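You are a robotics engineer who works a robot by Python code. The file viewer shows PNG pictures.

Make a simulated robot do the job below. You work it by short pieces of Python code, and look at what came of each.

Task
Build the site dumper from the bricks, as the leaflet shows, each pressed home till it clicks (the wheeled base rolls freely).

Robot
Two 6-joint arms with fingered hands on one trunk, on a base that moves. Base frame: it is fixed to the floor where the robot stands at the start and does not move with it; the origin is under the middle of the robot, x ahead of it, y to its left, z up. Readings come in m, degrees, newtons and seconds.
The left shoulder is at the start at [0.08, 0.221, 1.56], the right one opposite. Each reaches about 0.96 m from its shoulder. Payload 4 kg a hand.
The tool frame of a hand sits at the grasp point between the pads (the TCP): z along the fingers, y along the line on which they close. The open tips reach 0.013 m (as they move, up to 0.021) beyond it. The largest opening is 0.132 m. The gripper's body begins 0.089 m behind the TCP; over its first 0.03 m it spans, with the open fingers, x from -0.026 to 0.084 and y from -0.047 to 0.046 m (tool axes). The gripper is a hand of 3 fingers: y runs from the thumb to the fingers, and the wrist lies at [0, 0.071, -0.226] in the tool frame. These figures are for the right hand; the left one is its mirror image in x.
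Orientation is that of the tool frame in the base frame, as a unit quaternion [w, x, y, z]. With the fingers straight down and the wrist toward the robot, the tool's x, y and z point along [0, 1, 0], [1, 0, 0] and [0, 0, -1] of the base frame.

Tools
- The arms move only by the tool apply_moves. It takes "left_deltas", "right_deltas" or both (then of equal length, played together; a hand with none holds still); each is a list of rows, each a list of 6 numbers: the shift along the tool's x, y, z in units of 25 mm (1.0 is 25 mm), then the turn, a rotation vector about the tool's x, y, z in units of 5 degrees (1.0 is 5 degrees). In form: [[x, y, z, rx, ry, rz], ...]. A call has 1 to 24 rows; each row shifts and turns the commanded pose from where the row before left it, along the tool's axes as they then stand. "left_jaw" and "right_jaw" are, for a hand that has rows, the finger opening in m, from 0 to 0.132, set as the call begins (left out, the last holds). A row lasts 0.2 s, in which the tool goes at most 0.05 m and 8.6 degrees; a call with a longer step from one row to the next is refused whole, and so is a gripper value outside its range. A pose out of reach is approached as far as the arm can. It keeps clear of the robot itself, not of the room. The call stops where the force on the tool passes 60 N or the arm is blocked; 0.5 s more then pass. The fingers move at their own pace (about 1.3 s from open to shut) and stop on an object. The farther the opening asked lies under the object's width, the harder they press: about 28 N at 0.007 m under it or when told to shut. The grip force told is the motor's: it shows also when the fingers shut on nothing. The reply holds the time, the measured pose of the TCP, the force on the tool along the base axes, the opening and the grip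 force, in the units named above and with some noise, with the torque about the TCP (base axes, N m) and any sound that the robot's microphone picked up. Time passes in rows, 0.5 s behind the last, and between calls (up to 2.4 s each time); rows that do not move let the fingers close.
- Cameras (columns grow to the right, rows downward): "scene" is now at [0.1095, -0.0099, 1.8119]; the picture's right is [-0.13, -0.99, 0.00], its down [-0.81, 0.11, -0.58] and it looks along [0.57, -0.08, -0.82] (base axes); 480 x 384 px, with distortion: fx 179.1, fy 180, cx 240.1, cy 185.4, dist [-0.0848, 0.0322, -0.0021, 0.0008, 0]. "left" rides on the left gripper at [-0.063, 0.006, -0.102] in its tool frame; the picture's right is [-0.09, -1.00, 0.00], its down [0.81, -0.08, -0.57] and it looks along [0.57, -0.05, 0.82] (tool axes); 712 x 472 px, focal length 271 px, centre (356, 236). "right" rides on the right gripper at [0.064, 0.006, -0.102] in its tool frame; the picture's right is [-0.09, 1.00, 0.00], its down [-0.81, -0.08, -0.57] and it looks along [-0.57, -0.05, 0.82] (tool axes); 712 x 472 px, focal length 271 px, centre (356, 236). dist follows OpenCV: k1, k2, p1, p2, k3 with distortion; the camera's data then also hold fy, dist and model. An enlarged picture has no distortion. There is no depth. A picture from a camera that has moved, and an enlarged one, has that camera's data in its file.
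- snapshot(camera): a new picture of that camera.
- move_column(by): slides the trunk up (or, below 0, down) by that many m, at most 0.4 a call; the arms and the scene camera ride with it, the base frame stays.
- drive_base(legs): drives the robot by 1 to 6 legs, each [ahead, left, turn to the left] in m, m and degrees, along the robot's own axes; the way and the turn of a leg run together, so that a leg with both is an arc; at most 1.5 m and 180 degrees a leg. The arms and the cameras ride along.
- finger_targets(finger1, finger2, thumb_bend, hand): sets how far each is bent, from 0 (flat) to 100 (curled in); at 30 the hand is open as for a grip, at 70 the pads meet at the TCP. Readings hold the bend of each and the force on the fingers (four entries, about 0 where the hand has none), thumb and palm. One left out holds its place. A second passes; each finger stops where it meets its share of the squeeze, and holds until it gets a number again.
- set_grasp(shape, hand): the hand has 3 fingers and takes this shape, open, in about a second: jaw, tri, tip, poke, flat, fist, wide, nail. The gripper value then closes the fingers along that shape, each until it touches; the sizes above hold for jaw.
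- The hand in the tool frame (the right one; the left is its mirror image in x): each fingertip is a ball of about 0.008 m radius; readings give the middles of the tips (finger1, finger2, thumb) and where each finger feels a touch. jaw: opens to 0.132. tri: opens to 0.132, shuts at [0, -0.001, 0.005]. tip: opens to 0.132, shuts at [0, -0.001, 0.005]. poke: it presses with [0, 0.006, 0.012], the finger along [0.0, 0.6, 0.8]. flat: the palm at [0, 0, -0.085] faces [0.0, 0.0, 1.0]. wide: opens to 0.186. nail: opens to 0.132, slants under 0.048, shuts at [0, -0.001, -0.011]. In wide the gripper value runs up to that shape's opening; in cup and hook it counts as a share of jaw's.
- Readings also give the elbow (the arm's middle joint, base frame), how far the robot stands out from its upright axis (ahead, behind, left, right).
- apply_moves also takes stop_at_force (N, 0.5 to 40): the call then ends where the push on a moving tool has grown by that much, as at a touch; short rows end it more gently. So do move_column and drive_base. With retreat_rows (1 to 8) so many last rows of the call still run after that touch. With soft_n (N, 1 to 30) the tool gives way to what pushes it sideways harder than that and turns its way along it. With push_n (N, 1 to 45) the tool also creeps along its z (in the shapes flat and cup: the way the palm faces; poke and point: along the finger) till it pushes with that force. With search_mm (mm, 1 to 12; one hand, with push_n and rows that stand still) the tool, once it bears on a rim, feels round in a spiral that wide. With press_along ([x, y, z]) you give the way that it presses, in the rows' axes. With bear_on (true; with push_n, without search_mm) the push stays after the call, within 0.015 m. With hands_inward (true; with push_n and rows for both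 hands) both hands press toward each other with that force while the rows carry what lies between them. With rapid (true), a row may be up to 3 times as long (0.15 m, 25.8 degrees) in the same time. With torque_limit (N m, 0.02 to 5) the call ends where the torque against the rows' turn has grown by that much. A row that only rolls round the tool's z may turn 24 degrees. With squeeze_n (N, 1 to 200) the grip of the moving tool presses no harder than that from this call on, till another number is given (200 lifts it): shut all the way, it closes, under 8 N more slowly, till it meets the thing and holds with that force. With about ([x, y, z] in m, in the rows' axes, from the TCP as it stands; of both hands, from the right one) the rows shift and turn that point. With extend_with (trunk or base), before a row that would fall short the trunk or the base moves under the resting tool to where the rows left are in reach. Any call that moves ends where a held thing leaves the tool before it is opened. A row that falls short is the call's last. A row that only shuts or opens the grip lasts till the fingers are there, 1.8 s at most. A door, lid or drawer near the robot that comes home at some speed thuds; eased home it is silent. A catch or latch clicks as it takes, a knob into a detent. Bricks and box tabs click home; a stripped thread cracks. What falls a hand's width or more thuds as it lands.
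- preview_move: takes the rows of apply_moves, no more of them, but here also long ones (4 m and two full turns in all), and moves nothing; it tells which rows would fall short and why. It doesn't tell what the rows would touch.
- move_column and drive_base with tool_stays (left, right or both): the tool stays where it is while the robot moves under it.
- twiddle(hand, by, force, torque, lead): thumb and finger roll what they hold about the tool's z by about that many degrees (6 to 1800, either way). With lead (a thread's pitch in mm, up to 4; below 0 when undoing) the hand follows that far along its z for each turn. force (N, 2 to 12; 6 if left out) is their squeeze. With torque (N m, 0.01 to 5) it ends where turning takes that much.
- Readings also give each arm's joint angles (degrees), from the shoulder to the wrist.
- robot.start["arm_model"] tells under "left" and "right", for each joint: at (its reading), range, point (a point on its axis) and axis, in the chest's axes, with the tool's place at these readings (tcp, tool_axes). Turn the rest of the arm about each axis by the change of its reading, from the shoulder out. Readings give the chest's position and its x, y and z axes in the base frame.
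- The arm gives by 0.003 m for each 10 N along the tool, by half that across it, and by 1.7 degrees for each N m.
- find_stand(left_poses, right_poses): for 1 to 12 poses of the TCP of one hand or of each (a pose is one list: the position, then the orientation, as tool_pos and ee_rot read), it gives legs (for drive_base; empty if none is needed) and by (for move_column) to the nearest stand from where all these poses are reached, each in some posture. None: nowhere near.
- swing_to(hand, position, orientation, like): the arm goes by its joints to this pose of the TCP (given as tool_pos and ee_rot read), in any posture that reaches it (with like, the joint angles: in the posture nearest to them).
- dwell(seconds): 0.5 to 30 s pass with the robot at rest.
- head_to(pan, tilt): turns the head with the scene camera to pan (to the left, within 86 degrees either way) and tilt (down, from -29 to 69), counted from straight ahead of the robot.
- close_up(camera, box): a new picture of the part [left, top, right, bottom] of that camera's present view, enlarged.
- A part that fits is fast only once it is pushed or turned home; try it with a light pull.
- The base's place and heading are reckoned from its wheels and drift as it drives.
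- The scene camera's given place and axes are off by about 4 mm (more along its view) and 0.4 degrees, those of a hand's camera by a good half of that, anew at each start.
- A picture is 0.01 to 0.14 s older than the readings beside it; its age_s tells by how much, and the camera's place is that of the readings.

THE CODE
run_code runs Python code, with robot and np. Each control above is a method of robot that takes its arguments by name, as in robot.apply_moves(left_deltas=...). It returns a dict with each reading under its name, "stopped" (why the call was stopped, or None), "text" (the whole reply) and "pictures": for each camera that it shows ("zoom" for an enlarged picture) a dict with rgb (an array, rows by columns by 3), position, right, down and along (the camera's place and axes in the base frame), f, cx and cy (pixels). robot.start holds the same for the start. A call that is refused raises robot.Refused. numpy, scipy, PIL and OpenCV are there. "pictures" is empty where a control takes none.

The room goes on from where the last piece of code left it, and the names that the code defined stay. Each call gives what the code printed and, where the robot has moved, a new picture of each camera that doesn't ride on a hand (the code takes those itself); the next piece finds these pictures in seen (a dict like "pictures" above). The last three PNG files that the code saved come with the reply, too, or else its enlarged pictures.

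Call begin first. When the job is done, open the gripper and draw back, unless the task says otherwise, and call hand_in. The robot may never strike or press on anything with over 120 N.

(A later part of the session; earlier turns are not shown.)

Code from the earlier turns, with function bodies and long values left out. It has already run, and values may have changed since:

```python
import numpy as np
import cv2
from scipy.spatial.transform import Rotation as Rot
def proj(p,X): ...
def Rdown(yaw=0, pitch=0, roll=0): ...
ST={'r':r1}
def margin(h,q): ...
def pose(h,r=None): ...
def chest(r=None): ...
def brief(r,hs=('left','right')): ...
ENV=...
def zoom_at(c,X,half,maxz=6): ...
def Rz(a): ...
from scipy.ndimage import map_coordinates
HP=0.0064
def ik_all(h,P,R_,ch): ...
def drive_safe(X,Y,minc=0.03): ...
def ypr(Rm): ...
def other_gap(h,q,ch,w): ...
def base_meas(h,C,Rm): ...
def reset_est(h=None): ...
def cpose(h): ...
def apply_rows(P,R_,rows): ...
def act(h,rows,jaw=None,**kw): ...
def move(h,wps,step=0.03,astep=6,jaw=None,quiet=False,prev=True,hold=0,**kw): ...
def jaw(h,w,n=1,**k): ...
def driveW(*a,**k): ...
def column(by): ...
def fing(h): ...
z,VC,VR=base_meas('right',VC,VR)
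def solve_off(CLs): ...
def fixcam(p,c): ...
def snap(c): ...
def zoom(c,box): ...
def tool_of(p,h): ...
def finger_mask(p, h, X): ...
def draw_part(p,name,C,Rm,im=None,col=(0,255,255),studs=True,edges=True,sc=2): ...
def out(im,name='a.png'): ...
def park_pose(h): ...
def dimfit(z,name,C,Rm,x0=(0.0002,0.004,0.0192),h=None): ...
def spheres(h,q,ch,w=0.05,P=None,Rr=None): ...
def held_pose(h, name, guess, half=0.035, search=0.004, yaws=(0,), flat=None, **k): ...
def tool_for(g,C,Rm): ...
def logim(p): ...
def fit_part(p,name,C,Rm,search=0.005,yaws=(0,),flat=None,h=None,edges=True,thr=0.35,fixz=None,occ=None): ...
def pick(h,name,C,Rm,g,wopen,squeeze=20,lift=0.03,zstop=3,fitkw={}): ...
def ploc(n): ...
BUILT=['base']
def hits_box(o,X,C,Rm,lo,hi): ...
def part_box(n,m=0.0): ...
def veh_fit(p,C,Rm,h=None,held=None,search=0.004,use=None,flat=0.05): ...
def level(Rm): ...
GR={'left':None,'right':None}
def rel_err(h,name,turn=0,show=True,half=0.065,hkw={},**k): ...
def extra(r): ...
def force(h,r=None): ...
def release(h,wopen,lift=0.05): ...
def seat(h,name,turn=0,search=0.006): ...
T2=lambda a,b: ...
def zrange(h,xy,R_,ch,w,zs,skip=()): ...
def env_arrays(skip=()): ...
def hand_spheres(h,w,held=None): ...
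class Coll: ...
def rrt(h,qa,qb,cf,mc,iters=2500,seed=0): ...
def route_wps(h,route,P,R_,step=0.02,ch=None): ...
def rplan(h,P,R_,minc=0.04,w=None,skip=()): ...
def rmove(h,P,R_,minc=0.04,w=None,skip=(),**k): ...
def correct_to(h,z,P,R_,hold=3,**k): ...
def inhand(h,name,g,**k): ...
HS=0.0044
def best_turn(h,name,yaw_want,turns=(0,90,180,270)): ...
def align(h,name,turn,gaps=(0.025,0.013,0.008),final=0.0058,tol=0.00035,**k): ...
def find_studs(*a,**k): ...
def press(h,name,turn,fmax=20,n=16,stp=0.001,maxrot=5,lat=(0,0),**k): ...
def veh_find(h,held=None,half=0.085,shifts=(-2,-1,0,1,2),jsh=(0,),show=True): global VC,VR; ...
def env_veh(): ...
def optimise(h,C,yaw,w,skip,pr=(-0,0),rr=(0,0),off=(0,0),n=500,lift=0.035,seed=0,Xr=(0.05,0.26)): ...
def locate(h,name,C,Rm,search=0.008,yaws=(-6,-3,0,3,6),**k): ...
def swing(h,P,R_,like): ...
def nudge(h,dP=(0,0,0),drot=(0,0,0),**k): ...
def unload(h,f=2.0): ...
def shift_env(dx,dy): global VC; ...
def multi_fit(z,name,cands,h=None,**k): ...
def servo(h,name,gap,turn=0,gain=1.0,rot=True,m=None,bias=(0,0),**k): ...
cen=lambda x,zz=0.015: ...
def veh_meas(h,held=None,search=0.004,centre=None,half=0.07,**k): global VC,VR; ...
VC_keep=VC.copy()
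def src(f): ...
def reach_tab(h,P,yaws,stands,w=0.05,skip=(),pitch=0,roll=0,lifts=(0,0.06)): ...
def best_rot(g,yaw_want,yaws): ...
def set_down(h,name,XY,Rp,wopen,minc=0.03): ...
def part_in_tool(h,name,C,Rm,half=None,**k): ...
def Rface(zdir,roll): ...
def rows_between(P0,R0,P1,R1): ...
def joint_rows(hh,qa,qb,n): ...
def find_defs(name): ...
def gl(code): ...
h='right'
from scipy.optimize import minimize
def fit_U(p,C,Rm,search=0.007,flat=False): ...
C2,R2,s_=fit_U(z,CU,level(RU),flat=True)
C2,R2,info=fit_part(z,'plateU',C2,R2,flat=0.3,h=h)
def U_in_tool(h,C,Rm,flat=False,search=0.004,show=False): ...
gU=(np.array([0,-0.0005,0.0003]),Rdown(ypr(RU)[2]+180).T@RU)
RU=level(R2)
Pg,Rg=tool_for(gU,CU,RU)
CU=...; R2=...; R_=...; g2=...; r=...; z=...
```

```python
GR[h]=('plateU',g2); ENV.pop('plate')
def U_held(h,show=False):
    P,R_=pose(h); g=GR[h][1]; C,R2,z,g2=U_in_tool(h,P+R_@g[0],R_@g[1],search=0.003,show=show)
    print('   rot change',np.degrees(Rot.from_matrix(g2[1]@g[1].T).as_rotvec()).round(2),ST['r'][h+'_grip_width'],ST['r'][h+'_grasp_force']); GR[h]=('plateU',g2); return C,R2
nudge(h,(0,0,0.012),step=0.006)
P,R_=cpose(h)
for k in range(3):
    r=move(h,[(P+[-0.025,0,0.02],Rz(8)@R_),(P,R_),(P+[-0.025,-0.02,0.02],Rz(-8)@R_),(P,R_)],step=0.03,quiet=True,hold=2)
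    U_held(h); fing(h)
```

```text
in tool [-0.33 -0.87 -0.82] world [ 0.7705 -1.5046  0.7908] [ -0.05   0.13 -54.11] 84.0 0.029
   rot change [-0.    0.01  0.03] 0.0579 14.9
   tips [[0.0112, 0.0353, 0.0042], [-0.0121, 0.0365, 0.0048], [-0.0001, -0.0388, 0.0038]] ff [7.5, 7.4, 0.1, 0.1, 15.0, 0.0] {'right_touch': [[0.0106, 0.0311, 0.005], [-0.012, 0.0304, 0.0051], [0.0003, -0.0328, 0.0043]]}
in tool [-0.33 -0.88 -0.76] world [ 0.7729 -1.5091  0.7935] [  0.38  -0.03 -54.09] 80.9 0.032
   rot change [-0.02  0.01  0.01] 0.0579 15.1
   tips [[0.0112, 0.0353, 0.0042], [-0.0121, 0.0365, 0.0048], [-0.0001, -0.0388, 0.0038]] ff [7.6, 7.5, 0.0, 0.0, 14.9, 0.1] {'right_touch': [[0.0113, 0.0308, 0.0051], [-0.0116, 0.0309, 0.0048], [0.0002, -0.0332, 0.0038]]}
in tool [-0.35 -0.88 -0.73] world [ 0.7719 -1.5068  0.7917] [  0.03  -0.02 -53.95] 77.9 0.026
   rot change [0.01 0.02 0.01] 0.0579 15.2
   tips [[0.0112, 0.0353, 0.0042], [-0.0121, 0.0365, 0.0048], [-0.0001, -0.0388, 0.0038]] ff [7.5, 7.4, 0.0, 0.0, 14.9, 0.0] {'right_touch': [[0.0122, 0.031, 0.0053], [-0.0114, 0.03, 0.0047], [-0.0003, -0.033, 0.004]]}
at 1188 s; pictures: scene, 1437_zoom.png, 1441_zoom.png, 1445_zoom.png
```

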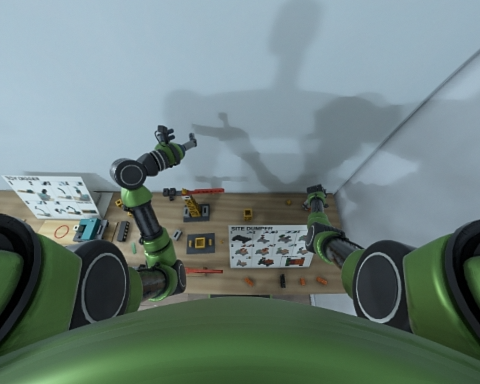

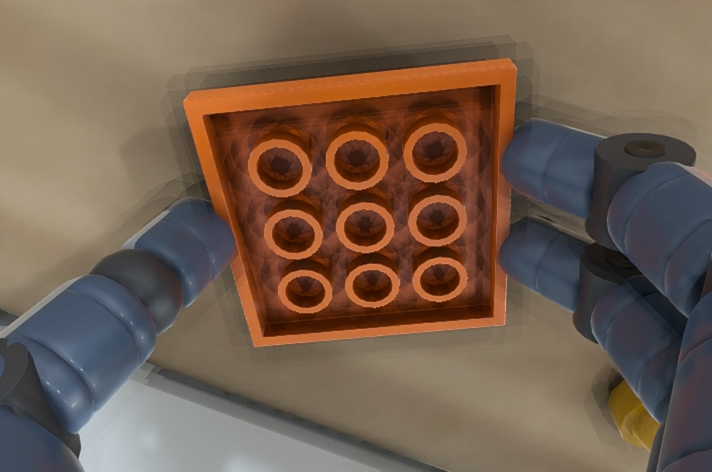

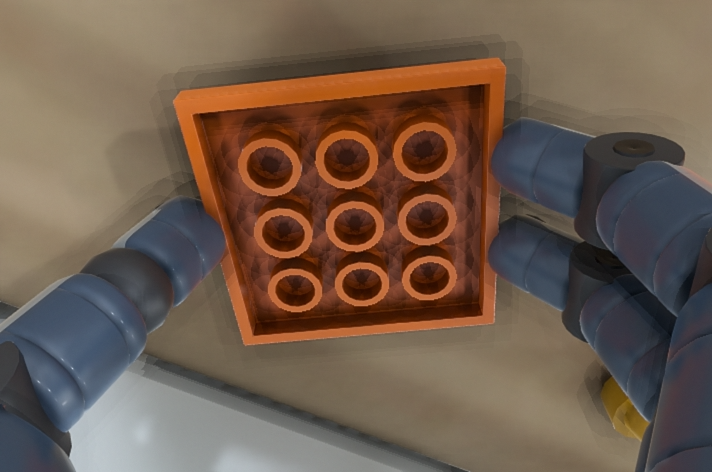

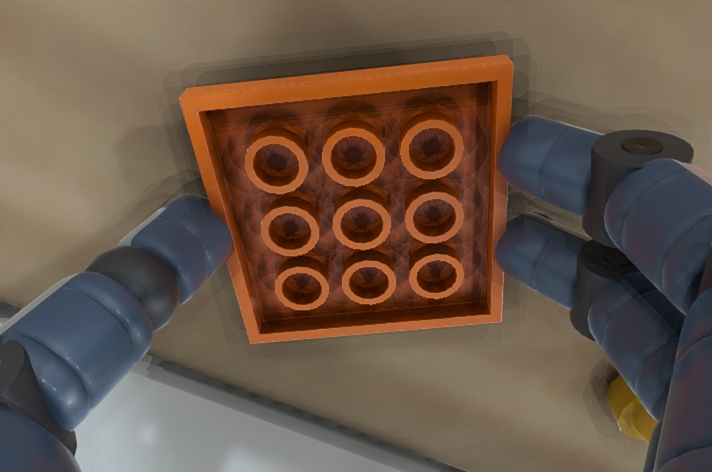

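```python
c,Cc=chest(); res_=[]
cfr=Coll('right',0.064); cfl=Coll('left',0.085); cfr.O=cfl.O=np.array([[9,9,9,0.]])
rnd=np.random.default_rng(1)
for it in range(260):
    P=np.array([rnd.uniform(0.62,0.76),rnd.uniform(-1.30,-1.08),rnd.uniform(1.08,1.22)]); yw=rnd.uniform(-25,25); el=rnd.uniform(-25,25)
    zd=Rz(yw)@np.array([0,np.cos(np.radians(el)),np.sin(np.radians(el))]); ro=rnd.choice([0,315,270,225])+rnd.uniform(-20,20)
    Rr_=Rface(zd,ro); qr=ik_all('right',P,Rr_,chest())
    if qr is None or margin('right',qr)<8: continue
    for tw in (90,270):
        Rl_=Rr_@Rz(tw)@np.diag([-1,1,-1.]); ql=ik_all('left',P+zd*0.012,Rl_,chest()); ql2=ik_all('left',P+zd*0.07,Rl_,chest())
        if ql is None or ql2 is None: continue
        m=min(margin('right',qr),margin('left',ql),margin('left',ql2),-qr[5]-15,-ql[5]-15,-ql2[5]-15); cl=min(cfr(qr),cfl(ql),cfl(ql2))
        res_.append((min(m,25)/25+min(cl,0.05)/0.05,P,yw,el,ro,tw,qr,ql,m,cl,Rr_,Rl_))
res_.sort(key=lambda a:-a[0])
for a in res_[:6]: print(round(a[0],2),a[1].round(3),np.round(a[2:6]),a[6].round(),a[7].round(),round(a[8]),round(a[9],3))
```

```text
2.0 [ 0.622 -1.191  1.216] [-11.  12. 313. 270.] [  25.  -21.    0.  122.   72.  -79. -123.] [-14.  -8.   0. 112. 102. -57. 139.] 25 0.079
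1.97 [ 0.673 -1.107  1.187] [ -2.  23. 313. 270.] [   5.  -11.    0.  102.   83.  -65. -129.] [ -1.  -8.   0. 114.  91. -64. 143.] 24 0.068
1.92 [ 0.716 -1.168  1.171] [ -3.  24. 301. 270.] [  13.   -4.    0.   91.   92.  -67. -146.] [ -9.   2.   0. 100.  96. -63. 127.] 26 0.046
1.9 [ 0.643 -1.147  1.196] [  7.   4. 288. 270.] [  14.  -11.    0.  112.   78.  -75. -150.] [ -9. -14.   0. 105. 127. -65.  95.] 22 0.071
1.77 [ 0.742 -1.226  1.171] [  1.  25. 317. 270.] [  21.    6.    0.   80.   84.  -85. -131.] [-18.   3.   0. 101.  81. -43. 148.] 19 0.059
1.74 [ 0.641 -1.178  1.176] [ 14.   2. 238.  90.] [ 17.  -5.   0.  94. 112. -87. 154.] [-22. -18.   0. 125.  28. -59. -73.] 18 0.06
at 1188 s; pictures: none, as the robot has not moved
```

```python
_,HP_,yw,el,ro,tw,qr,ql,m,cl,HRr,HRl=res_[4]
nudge(h,(-0.02,0,0.04),step=0.008)
wps=rplan(h,HP_,HRr,minc=0.03); print(len(wps))
n=len(wps); k=0
while k<n:
    r=move(h,wps[k:k+10],quiet=True,stop_at_force=6); k+=10
    print(pose(h)[0]); U_held(h)
    if r['stopped'] or GR[h][1][0][2]>0.0006: print('halt',r['stopped']); break
fing(h)
```

```text
route 3 min clearance 0.025 [[0.747, -1.392, 0.893]]
28
[ 0.7498 -1.3762  0.901 ]
in tool [-0.48 -0.96 -0.07] world [ 0.7509 -1.3756  0.8997] [ 24.16  29.2  -45.77] 77.8 0.028
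   rot change [-0.39  0.14 -0.02] 0.0579 15.1
[ 0.7652 -1.2478  1.0335]
in tool [-0.45 -0.98  0.05] world [ 0.7655 -1.2474  1.0326] [ 76.63  49.   -14.88] 51.2 0.056
   rot change [ 0.03 -0.25 -0.03] 0.0579 14.9
[ 0.7443 -1.2251  1.1709]
in tool [-0.42 -0.97 -0.01] world [ 0.7451 -1.2249  1.1694] [123.8   42.04  24.08] 48.4 0.032
   rot change [0.05 0.06 0.04] 0.0579 15.2
   tips [[0.0112, 0.0353, 0.0042], [-0.0121, 0.0365, 0.0048], [-0.0001, -0.0388, 0.0038]] ff [7.2, 7.1, 0.0, 0.0, 14.6, 0.0] {'right_touch': [[0.0124, 0.0304, 0.0053], [-0.0116, 0.0301, 0.0048], [-0.0005, -0.0328, 0.0047]]}
at 1211 s; pictures: scene, 1451_zoom.png, 1455_zoom.png, 1459_zoom.png
```

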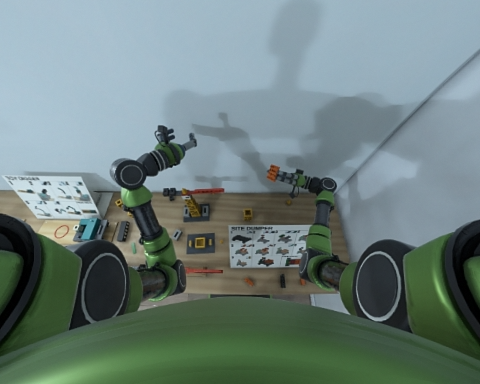

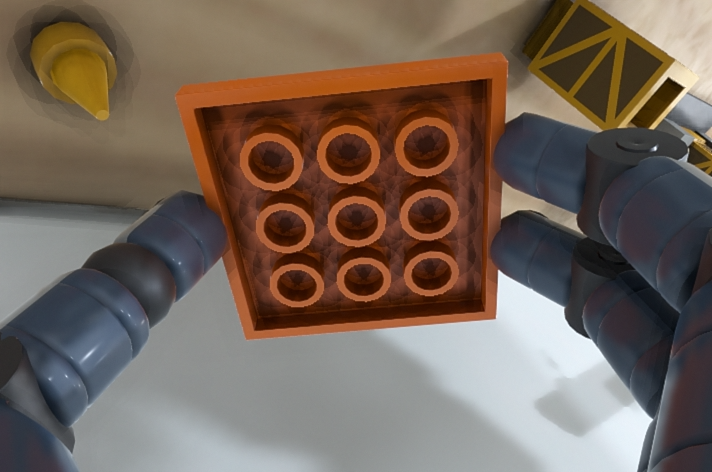

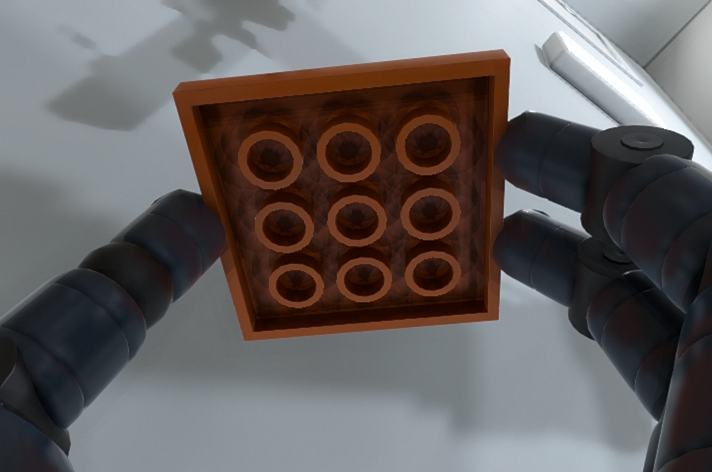

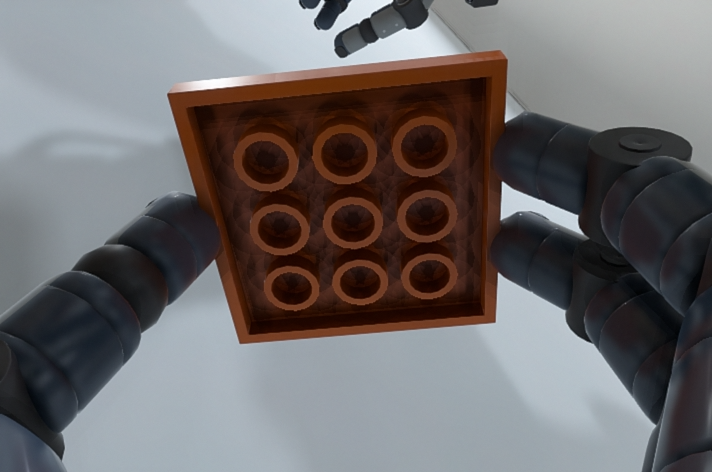

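```python
P,R_=pose('right'); g=GR['right'][1]; CU,RU=P+R_@g[0],R_@g[1]
CP=CU+RU@np.array([0,0,-(2*HS+HP)]); RP=RU@np.diag([1,-1,-1.])
cands=[(Rot.from_matrix(HRl.T@RP@Rz(t)@Rdown(0)).magnitude(),t) for t in (0,90,180,270)]; t=min(cands)[1]; print(np.degrees(min(cands)[0])); RP=RP@Rz(t)
gL=(np.array([0,-0.0008,-0.004]),Rdown(0).T)
Pg,Rg=tool_for(gL,CP,RP); print(Pg,CP,(R_.T@Rg).round(2))
cf=Coll('left',0.09)
for dd in (0.15,0.1,0.06,0):
    q=ik_all('left',Pg-Rg[:,2]*dd,Rg,chest()); print(q.round(),margin('left',q),cf(q,True))
r=rmove('left',Pg-Rg[:,2]*0.10,Rg,minc=0.03,jaw=0.09,stop_at_force=5,hold=2)
z=zoom_at('left',CP,0.06); C2,R2,info=fit_part(z,'plate',CP,RP,search=0.007,yaws=(-3,0,3),h='left'); print((C2-CP)*1000,np.degrees(Rot.from_matrix(R2@RP.T).as_rotvec()),info); out(draw_part(z,'plate',C2,R2))
```

```text
0.863703401390927
[ 0.7447 -1.2145  1.1746] [ 0.7453 -1.2111  1.1768] [[ 0.    1.    0.  ]
 [ 1.   -0.    0.01]
 [ 0.01  0.   -1.  ]]
[  2.   3.   0. 111.  82. -64. 158.] 14.199535095999067 (0.059, 'wall', 'finger', 0.133, 0.241)
[ -5.   3.   0. 109.  81. -57. 155.] 17.146581180434055 (0.058, 'wall', 'finger', 0.087, 0.241)
[-10.   3.   0. 105.  81. -52. 152.] 19.674595800063344 (0.058, 'wall', 'finger', 0.053, 0.242)
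[-18.   4.   0. 100.  82. -44. 148.] 24.13238450041672 (0.058, 'wall', 'finger', 0.024, 0.242)
route 2 min clearance 0.030 []
t=1224.0 stop=None
 left P=[ 0.7452 -1.1228  1.2174] F=[ 0.1 -0.9 -0.2] M=[-0.02 -0.01 -0.01] w=0.0912 g=0.0 q=[-5.0, 1.9, 0.0, 110.1, 80.8, -57.1, 155.6]
[-0.4299 -0.2084 -1.3666] [ 0.1206  0.0174 -0.109 ] {'n': 16, 'es': 0.013, 'ee': 0.04, 'gap': 0.02}
at 1224 s; pictures: scene, a.png
```

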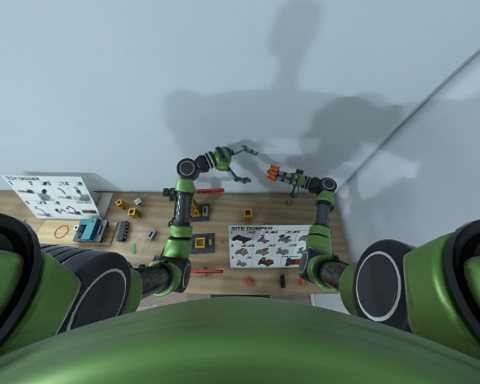

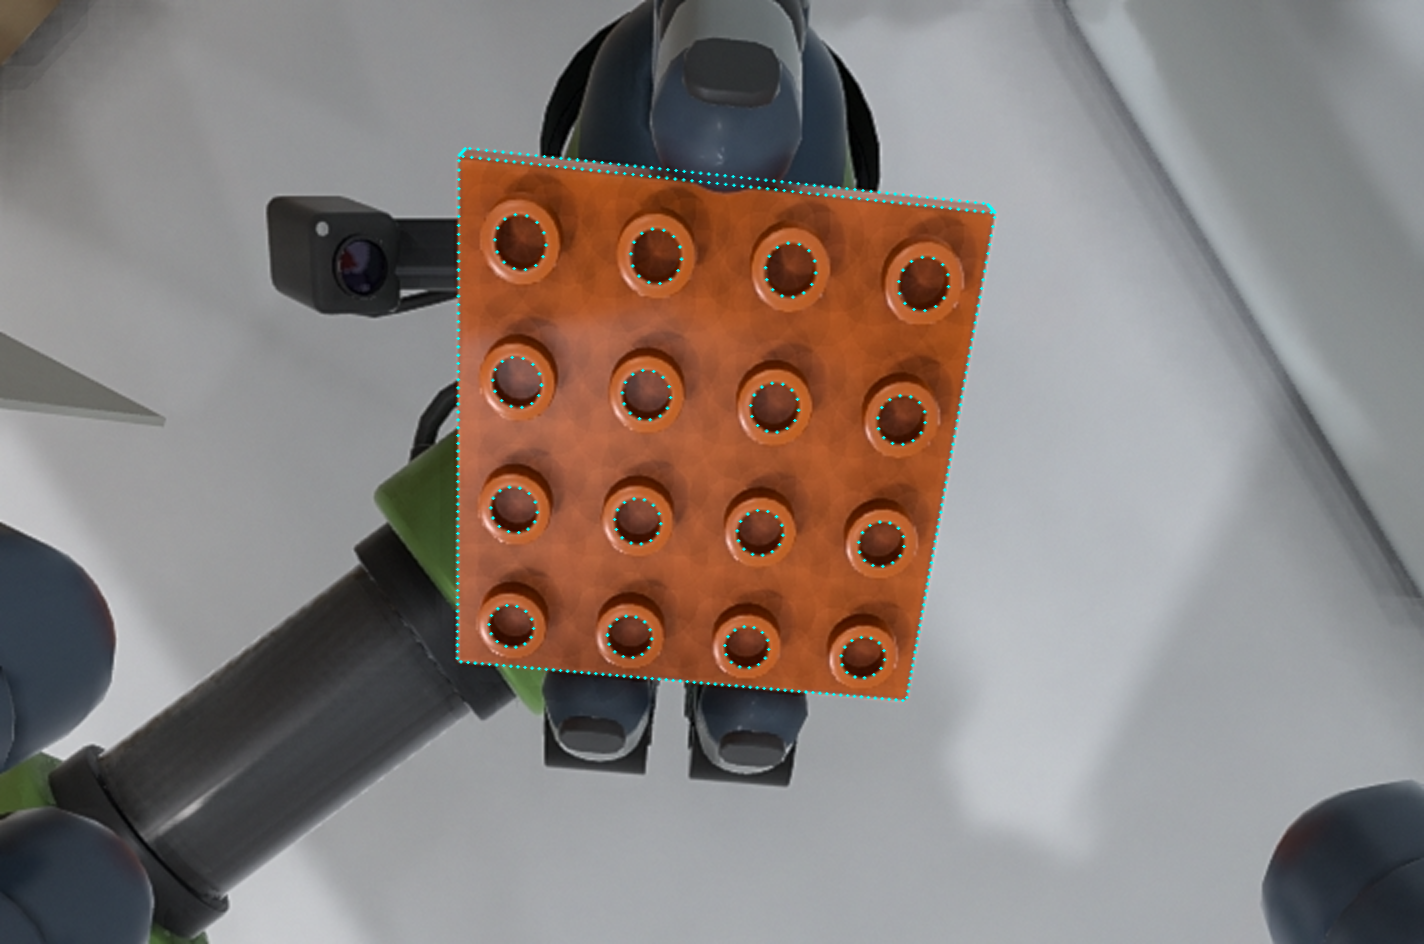

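```python
h='left'; CP,RP=C2,R2
def meas_plate(h,CP,RP,show=False):
    z=zoom_at(h,CP,0.05); C2,R2,info=fit_part(z,'plate',CP,RP,search=0.004,h=h); Pt,Rt=tool_of(z,h); g=(Rt.T@(C2-Pt),Rt.T@R2)
    print('in tool',(g[0]*1000).round(2),np.degrees(Rot.from_matrix(g[1]@gL[1].T).as_rotvec()).round(2),info)
    if show: out(draw_part(z,'plate',C2,R2))
    return C2,R2,z,g
for dd in (0.04,0.015,0.0,0.0):
    Pg,Rg=tool_for(gL,CP,RP); r=correct_to(h,z,Pg-Rg[:,2]*dd,Rg,step=0.006,stop_at_force=3,jaw=0.084 if dd>0 else 0.078)
    if r['stopped']: print(r['stopped']); break
    CP,RP,z,g=meas_plate(h,CP,RP,show=dd==0)
fing('left'); fing('right'); print(force('left'),force('right'))
```

```text
in tool [-1.1  -1.87 34.26] [ 0.18 -0.05  0.07] {'n': 16, 'es': 0.009, 'ee': 0.054, 'gap': 0.05}
in tool [ 0.39 -0.75 11.16] [ 0.19 -0.01  0.07] {'n': 16, 'es': 0.011, 'ee': 0.052, 'gap': 0.05}
in tool [ 0.14  0.53 -4.51] [-0.28 -0.54 -0.34] {'n': 16, 'es': 0.022, 'ee': 0.048, 'gap': 0.06}
in tool [ 0.13 -1.77 -3.52] [-0.22  0.16 -0.07] {'n': 16, 'es': 0.016, 'ee': 0.053, 'gap': 0.05}
   tips [[-0.0119, 0.0463, 0.0042], [0.012, 0.0474, 0.0048], [-0.0002, -0.0476, 0.0042]] ff [0.0, 0.0, 0.0, 0.0, 0.1, 0.0] {}
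   tips [[0.0112, 0.0353, 0.0042], [-0.0121, 0.0365, 0.0048], [-0.0001, -0.0388, 0.0038]] ff [7.6, 7.6, 0.0, 0.0, 15.3, 0.0] {'right_touch': [[0.0121, 0.0305, 0.0044], [-0.0124, 0.0297, 0.0051], [0.0001, -0.0329, 0.0042]]}
[ 0.0227  0.2819 -0.2   ] [ 0.1183 -0.2933  0.2   ]
at 1231 s; pictures: scene, a.png
```

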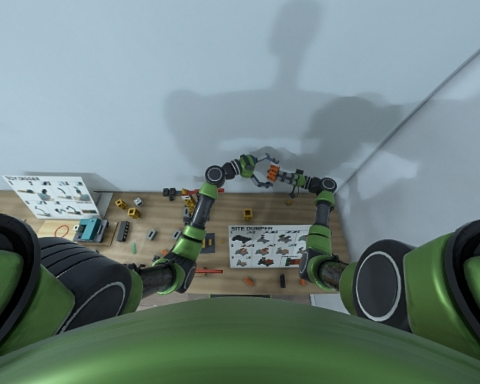

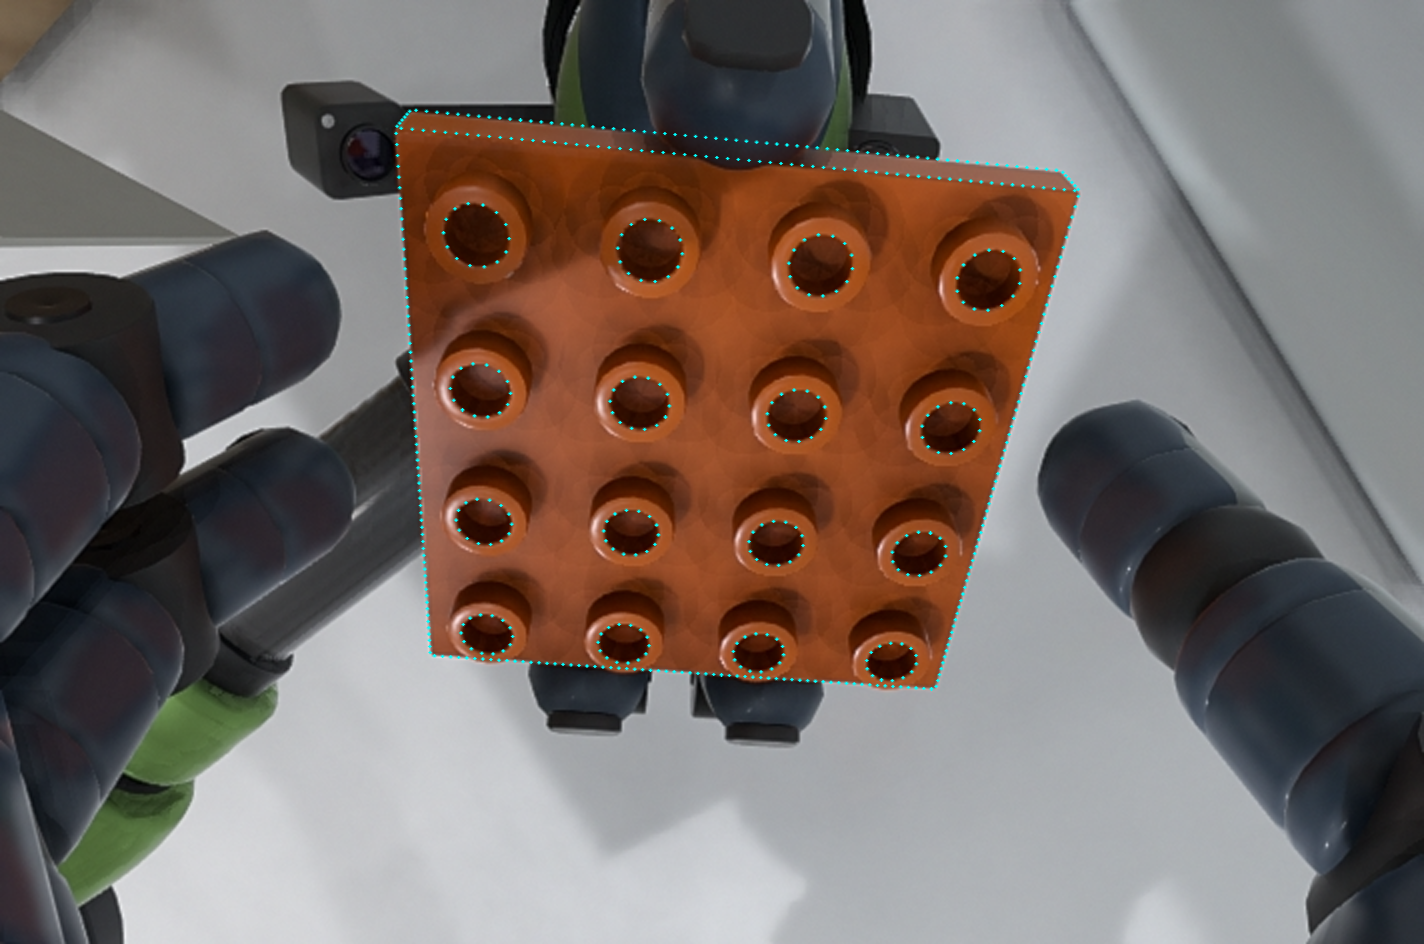

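```python
P,R_=pose(h); nudge(h,R_@[0,-0.0005,0.0008],hold=2)
r=jaw('left',0.0,n=4,squeeze_n=17); brief(r,('left','right')); fing('left'); fing('right')
CP,RP,z,g=meas_plate(h,CP,RP,show=True)
```

```text
t=1233.9 stop=None
 left P=[ 0.744  -1.2143  1.1736] F=[ 0.5 -1.1 -1. ] M=[-0.03  0.03 -0.01] w=0.0580 g=17.3 q=[-18.3, 3.2, 0.0, 101.2, 81.2, -43.4, 148.1]
 right P=[ 0.7429 -1.2247  1.1699] F=[-0.7  0.4 -1.3] M=[0.01 0.01 0.  ] w=0.0579 g=15.0 q=[20.6, 5.8, 0.0, 81.2, 84.2, -85.3, -130.9]
   tips [[-0.012, 0.0371, 0.005], [0.0118, 0.0367, 0.0048], [-0.0002, -0.0381, 0.0039]] ff [7.7, 7.4, 0.1, 0.0, 16.1, 0.0] {'left_touch': [[-0.012, 0.0308, 0.0048], [0.0106, 0.0315, 0.0052], [-0.0003, -0.032, 0.0036]]}
   tips [[0.0112, 0.0353, 0.0042], [-0.0121, 0.0365, 0.0048], [-0.0001, -0.0388, 0.0038]] ff [7.7, 7.6, 0.0, 0.0, 15.3, 0.1] {'right_touch': [[0.0122, 0.0297, 0.0051], [-0.0117, 0.0304, 0.005], [-0.0002, -0.033, 0.0038]]}
in tool [ 0.78 -0.83 -4.6 ] [ 0.41  0.13 -0.06] {'n': 16, 'es': 0.023, 'ee': 0.061, 'gap': 0.07}
at 1234 s; pictures: scene, a.png
```

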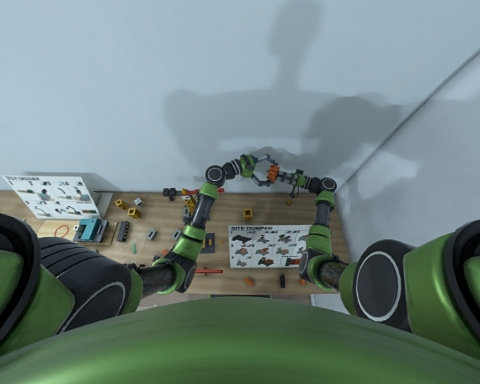

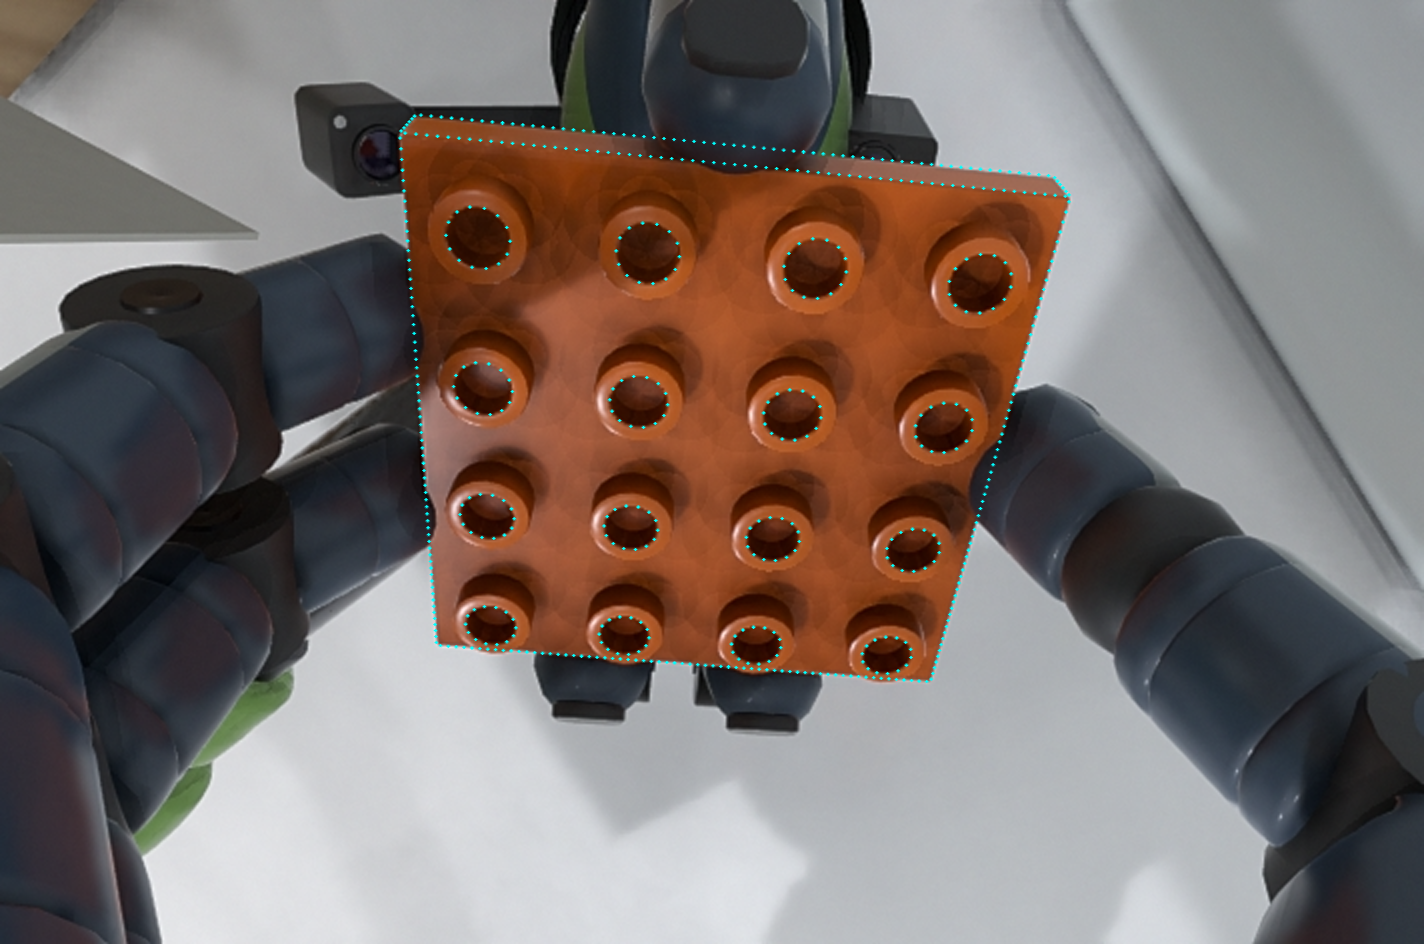

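```python
r=jaw('right',0.085,n=3); GR['right']=None; GR['left']=('plate',g); brief(r,('left','right'))
P,R_=pose('right'); r=nudge('right',-R_[:,2]*0.08,step=0.01,stop_at_force=4)
g2,z,C,Rm=inhand('left','plate',GR['left'][1]); GR['left']=('plate',g2)
r=rmove('right',*park_pose('right'),minc=0.035,stop_at_force=6)
r=rmove('left',*park_pose('left'),minc=0.035,stop_at_force=6)
g2,z,C,Rm=inhand('left','plate',GR['left'][1]); GR['left']=('plate',g2); fing('left')
V0=VC_keep+VR@ploc('plate')
sts=[(-0.08,-0.52,1.48),(-0.08,-0.42,1.48),(-0.12,-0.47,1.50),(-0.08,-0.47,1.52)]
reach_tab('left',V0,(180,0),sts,w=0.064,skip=('veh','v_grey','v_red','v_black','v_green'))
```

```text
t=1235.7 stop=None
 left P=[ 0.7437 -1.2141  1.1734] F=[0.  0.1 0.9] M=[-0.01  0.02 -0.05] w=0.0580 g=17.4 q=[-18.3, 3.2, 0.0, 101.3, 81.3, -43.5, 148.1]
 right P=[ 0.7431 -1.225   1.17  ] F=[-0.2  0.4  1.1] M=[-0.   -0.03 -0.01] w=0.0840 g=0.1 q=[20.6, 5.8, 0.0, 81.2, 84.2, -85.3, -130.9]
in hand [ 0.79 -0.85 -4.76] world [ 0.7439 -1.2124  1.1756] [ 58.33  38.55 159.77] {'n': 16, 'es': 0.016, 'ee': 0.057, 'gap': 0.07} w 0.058 17.0
route 4 min clearance 0.035 [[0.792, -1.301, 1.136], [0.712, -1.402, 1.204]]
t=1260.9 stop=None
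 right P=[ 0.7874 -1.2958  1.3391] F=[ 0.3 -0.  -0.3] M=[ 0.01 -0.   -0.01] w=0.0840 g=0.1 q=[14.5, -0.2, 0.0, 142.3, 55.4, -85.4, 68.9]
route 3 min clearance 0.035 [[0.782, -0.885, 1.263]]
t=1279.5 stop=None
 left P=[ 0.7838 -0.8779  1.3413] F=[-0.4  0.7  0.7] M=[ 0.01 -0.01  0.  ] w=0.0581 g=17.1 q=[14.1, -1.0, 0.0, 143.1, 55.1, -84.8, 69.2]
in hand [ 0.7  -1.64 -4.92] world [ 0.7797 -0.879   1.3422] [-70.11  -2.38  87.05] {'n': 16, 'es': 0.026, 'ee': 0.056, 'gap': 0.1} w 0.0581 17.1
   tips [[-0.0128, 0.0369, 0.0054], [0.012, 0.0362, 0.0043], [0.0005, -0.0388, 0.0043]] ff [9.2, 8.8, 0.0, 0.1, 18.0, 0.0] {'left_touch': [[-0.0121, 0.0312, 0.0052], [0.0126, 0.031, 0.004], [-0.0003, -0.0332, 0.0042]]}
left (-0.08, -0.52, 1.48) 180:m34 e84 c0.046 | 0:m-10 e56 c0.046
left (-0.08, -0.42, 1.48) 180:m45 e70 c0.046 | 0:m0 e32 c0.046
left (-0.12, -0.47, 1.5) 180:m38 e67 c0.046 | 0:m-99 e0 c0.000
left (-0.08, -0.47, 1.52) 180:m43 e69 c0.046 | 0:m1 e29 c0.046
at 1280 s; pictures: scene, 1489_zoom.png, 1501_zoom.png
```

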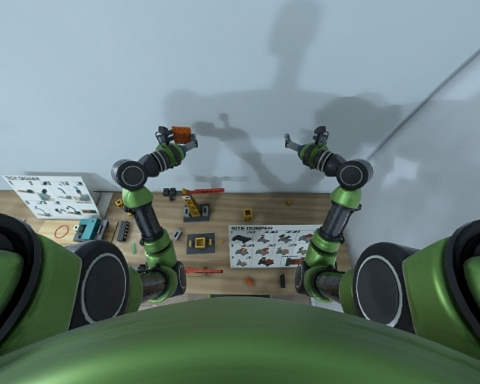

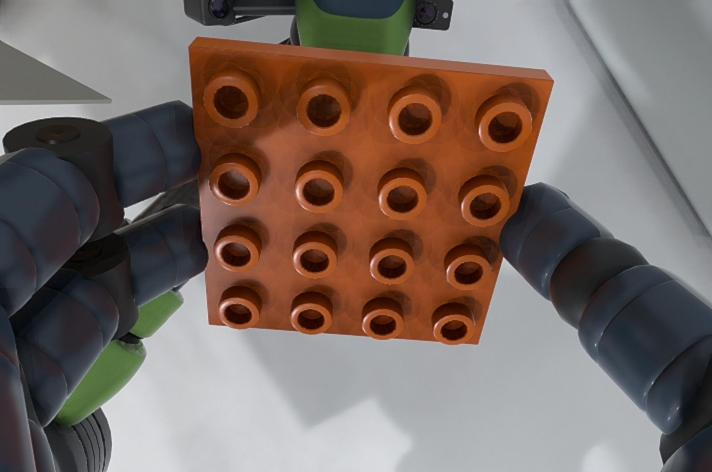

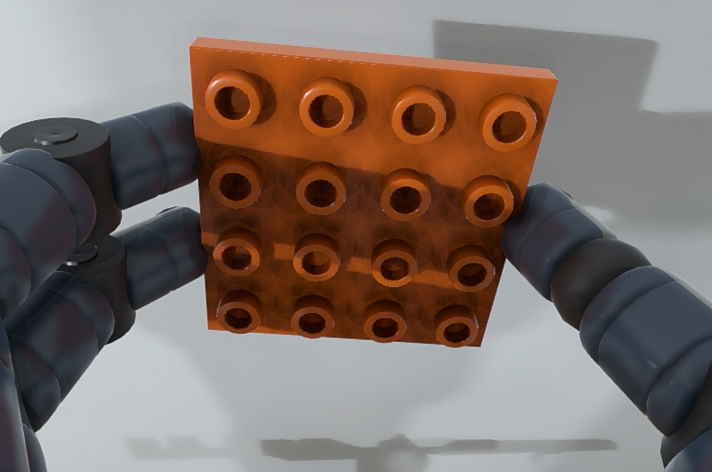

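```python
drive_safe(-0.08,-1.08); drive_safe(-0.08,-0.47); column(1.49-chest()[0][2])
shift_env(-0.007,0.008); VC=VC_keep.copy(); env_veh()
z=zoom_at('scene',VC+[0.05,-0.03,0],0.17); im=None
for b in BUILT: im=draw_part(z,b,VC+VR@ploc(b),VR,im=im,studs=False)
out(im)
g2,z,C,Rm=inhand('left','plate',GR['left'][1]); GR['left']=('plate',g2)
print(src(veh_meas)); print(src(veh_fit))
```

```text
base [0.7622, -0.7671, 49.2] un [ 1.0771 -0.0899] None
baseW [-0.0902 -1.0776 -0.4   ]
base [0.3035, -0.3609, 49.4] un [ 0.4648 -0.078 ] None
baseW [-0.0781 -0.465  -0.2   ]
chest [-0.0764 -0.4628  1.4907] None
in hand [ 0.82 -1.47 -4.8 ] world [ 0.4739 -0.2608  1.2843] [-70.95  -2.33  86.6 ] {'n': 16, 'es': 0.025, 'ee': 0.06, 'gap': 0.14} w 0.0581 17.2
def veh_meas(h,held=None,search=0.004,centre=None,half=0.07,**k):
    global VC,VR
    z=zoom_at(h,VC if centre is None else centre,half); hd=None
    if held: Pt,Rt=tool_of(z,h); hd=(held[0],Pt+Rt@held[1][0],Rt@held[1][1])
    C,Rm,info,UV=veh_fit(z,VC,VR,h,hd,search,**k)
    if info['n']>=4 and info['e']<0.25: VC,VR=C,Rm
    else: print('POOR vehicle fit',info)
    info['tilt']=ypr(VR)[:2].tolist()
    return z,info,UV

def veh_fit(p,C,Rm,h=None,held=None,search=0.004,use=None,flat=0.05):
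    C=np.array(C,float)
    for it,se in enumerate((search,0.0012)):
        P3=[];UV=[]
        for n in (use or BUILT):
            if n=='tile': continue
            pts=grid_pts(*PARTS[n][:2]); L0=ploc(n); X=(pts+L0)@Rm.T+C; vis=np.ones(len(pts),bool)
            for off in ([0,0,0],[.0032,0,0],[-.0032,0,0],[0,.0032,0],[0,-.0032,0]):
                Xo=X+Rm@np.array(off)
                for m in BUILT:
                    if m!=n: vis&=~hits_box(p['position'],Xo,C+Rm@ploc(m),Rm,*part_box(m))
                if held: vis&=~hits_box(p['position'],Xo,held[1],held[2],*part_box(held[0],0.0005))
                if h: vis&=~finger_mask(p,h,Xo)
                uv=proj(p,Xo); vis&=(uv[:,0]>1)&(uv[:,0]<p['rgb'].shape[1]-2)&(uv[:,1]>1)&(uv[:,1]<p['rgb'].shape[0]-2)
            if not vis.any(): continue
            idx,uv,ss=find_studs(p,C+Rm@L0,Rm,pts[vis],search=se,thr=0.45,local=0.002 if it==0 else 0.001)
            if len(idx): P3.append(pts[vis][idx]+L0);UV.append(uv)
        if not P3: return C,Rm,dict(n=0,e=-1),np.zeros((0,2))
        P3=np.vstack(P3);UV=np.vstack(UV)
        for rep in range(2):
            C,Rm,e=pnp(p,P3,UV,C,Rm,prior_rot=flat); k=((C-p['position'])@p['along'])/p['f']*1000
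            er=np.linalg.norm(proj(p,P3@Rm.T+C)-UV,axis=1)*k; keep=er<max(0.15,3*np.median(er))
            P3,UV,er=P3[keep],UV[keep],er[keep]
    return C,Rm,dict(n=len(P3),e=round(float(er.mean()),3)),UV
at 1287 s; pictures: scene, a.png
```

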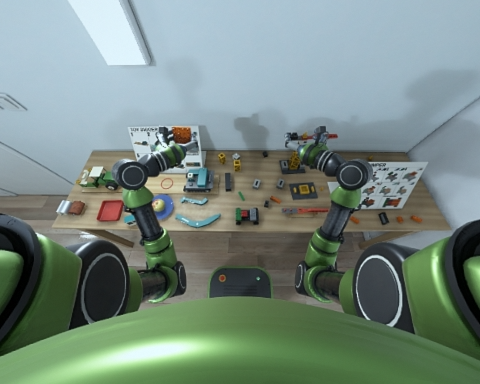

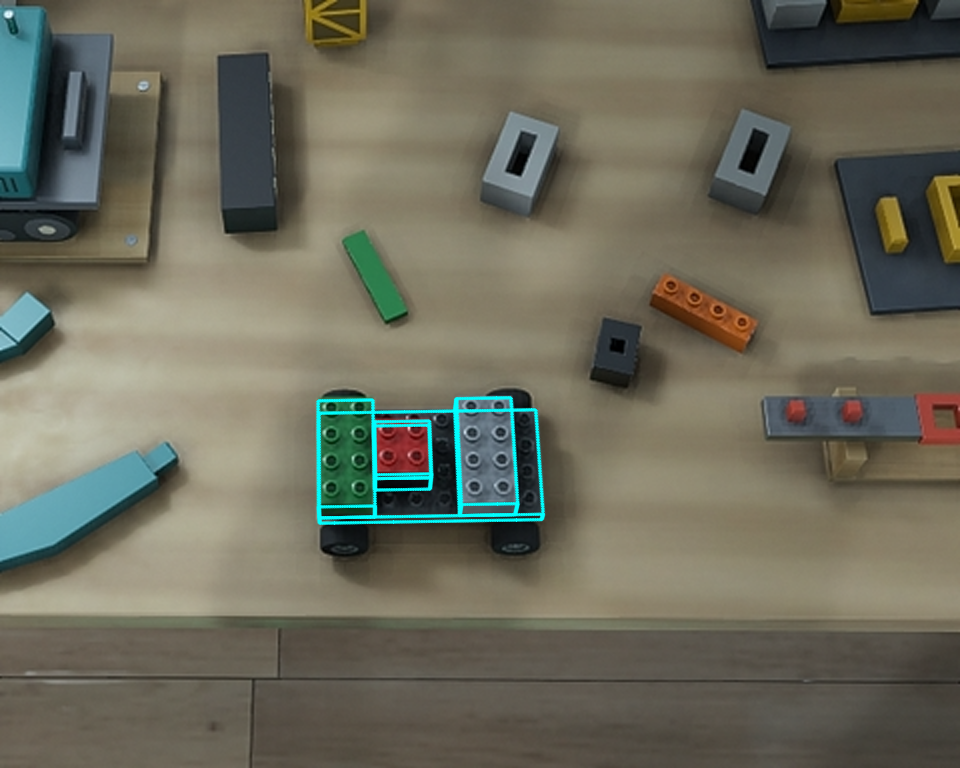

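```python
h='left'; turn,Pd,Rd=best_turn(h,'plate',180); print(turn,Pd)
r=rmove(h,Pd+[0,0,0.06],Rd,minc=0.035,stop_at_force=6,hold=3)
g2,z,C,Rm=inhand(h,'plate',GR[h][1]); GR[h]=('plate',g2)
z=veh_find(h,GR[h])
```

```text
270 [ 0.3704 -0.5365  0.8165]
route 2 min clearance 0.035 []
t=1314.3 stop=None
 left P=[ 0.3696 -0.5377  0.8767] F=[-0.2 -0.4  0. ] M=[-0.01  0.    0.  ] w=0.0580 g=17.4 q=[-44.5, 5.1, 0.0, 88.1, -30.2, -65.6, -128.5]
in hand [ 0.74 -1.05 -4.66] world [ 0.372  -0.5383  0.8796] [   0.42    0.44 -179.31] {'n': 16, 'es': 0.014, 'ee': 0.086, 'gap': 0.07} w 0.058 17.4
hypotheses [(0, 0, 13), (1, 0, 9), (-1, 0, 6), (2, 0, 5)]
vehicle [ 0.3741 -0.5027  0.7958] [ -0.3    0.02 -89.54] {'n': 13, 'e': 0.125}
at 1314 s; pictures: scene, a.png
```

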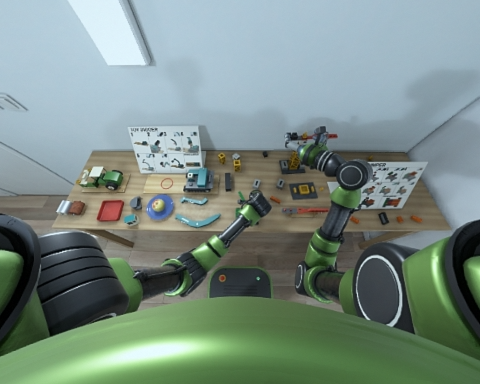

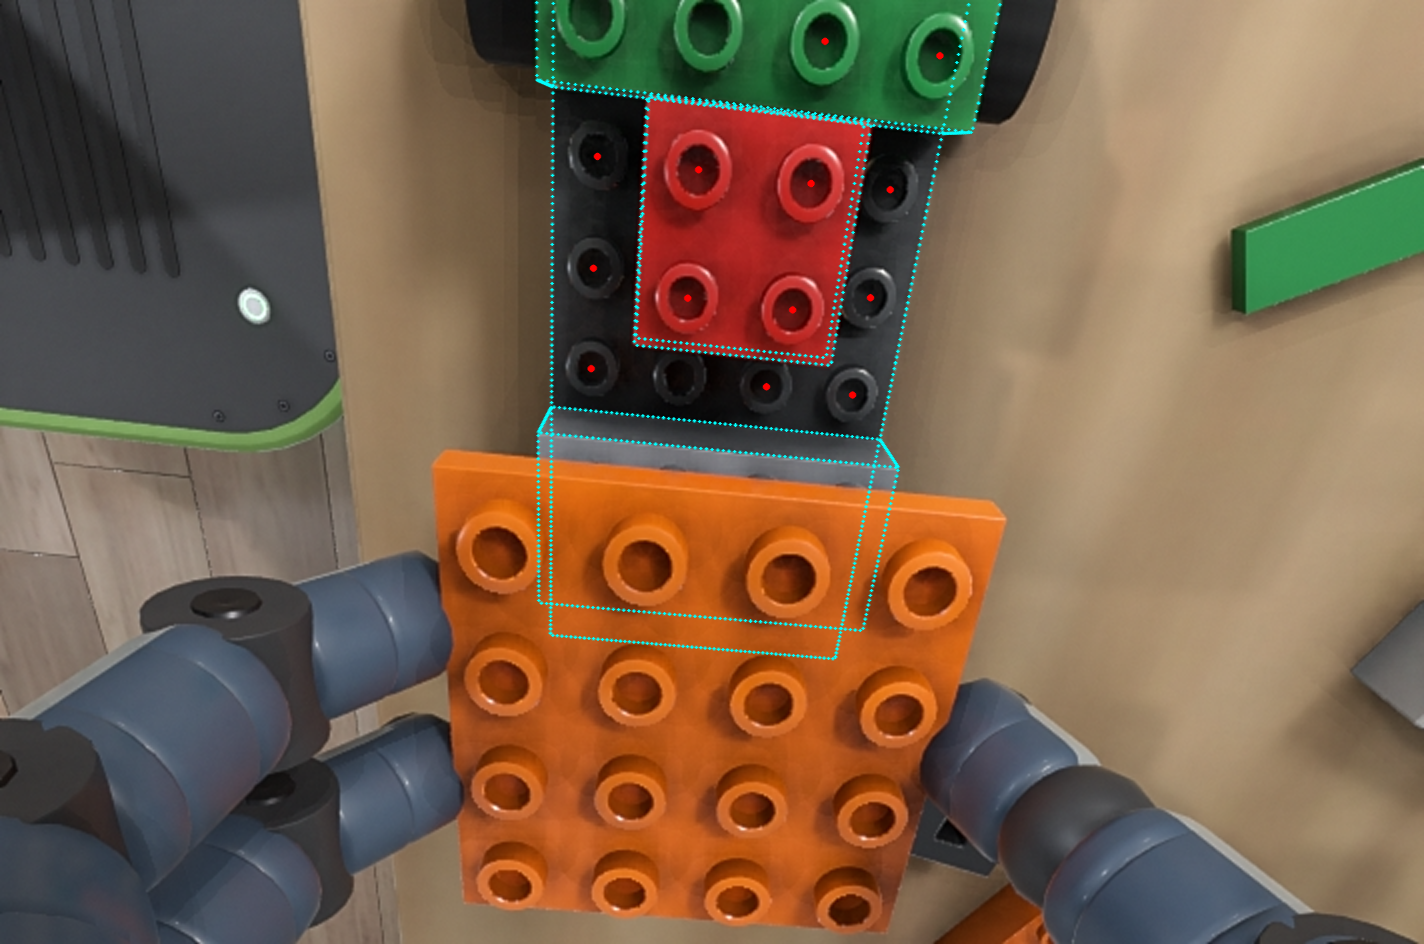

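```python
kw=dict(centre=cen(-0.015,0.02),half=0.06)
for gp,gn in ((0.025,1),(0.014,0.8),(0.009,0.6)): servo(h,'plate',gp,turn=turn,gain=gn,bias=(0.0006,0),**kw)
m=rel_err(h,'plate',turn,**kw)
for it in range(6):
    if abs(m[0][0]-0.0004)<0.00035 and abs(m[0][1])<0.0003 and np.abs(m[1]).max()<0.6: break
    servo(h,'plate',0.008,turn=turn,gain=0.55,rot=np.abs(m[1]).max()>0.4,m=m,bias=(0.0004,0)); m=rel_err(h,'plate',turn,**kw)
```

```text
err i,j,gap [ 3.64 -2.69 58.19] rot [ 0.75 -0.35  0.24] held {'n': 16, 'es': 0.015, 'ee': 0.091, 'gap': 0.09} veh {'n': 14, 'e': 0.101, 'tilt': [-0.29, -0.04]}
err i,j,gap [ 0.57 -0.43 24.15] rot [ 0.13  0.5  -0.05] held {'n': 16, 'es': 0.011, 'ee': 0.097, 'gap': 0.11} veh {'n': 10, 'e': 0.123, 'tilt': [-0.23, -0.14]}
err i,j,gap [ 2.13  0.56 14.03] rot [-0.14 -0.44 -0.07] held {'n': 16, 'es': 0.012, 'ee': 0.088, 'gap': 0.1} veh {'n': 8, 'e': 0.12, 'tilt': [-0.12, -0.25]}
err i,j,gap [-0.09 -0.93  9.77] rot [ 0.05  0.18 -0.01] held {'n': 16, 'es': 0.013, 'ee': 0.088, 'gap': 0.11} veh {'n': 7, 'e': 0.083, 'tilt': [-0.52, -0.33]}
err i,j,gap [ 0.03 -0.31  8.35] rot [ 0.02  0.18 -0.01] held {'n': 16, 'es': 0.013, 'ee': 0.085, 'gap': 0.12} veh {'n': 7, 'e': 0.077, 'tilt': [-0.4, -0.36]}
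err i,j,gap [ 0.64 -0.5   7.69] rot [0.15 0.11 0.02] held {'n': 16, 'es': 0.009, 'ee': 0.089, 'gap': 0.12} veh {'n': 7, 'e': 0.076, 'tilt': [-0.46, -0.18]}
err i,j,gap [ 0.64 -0.51  7.56] rot [ 0.09  0.16 -0.  ] held {'n': 16, 'es': 0.011, 'ee': 0.09, 'gap': 0.12} veh {'n': 7, 'e': 0.069, 'tilt': [-0.42, -0.28]}
err i,j,gap [0.08 0.36 8.15] rot [0.07 0.25 0.04] held {'n': 16, 'es': 0.011, 'ee': 0.087, 'gap': 0.12} veh {'n': 7, 'e': 0.083, 'tilt': [-0.42, -0.35]}
err i,j,gap [0.52 0.14 8.64] rot [ 0.03  0.16 -0.  ] held {'n': 16, 'es': 0.011, 'ee': 0.083, 'gap': 0.12} veh {'n': 7, 'e': 0.083, 'tilt': [-0.39, -0.26]}
at 1326 s; pictures: scene, a.png
```

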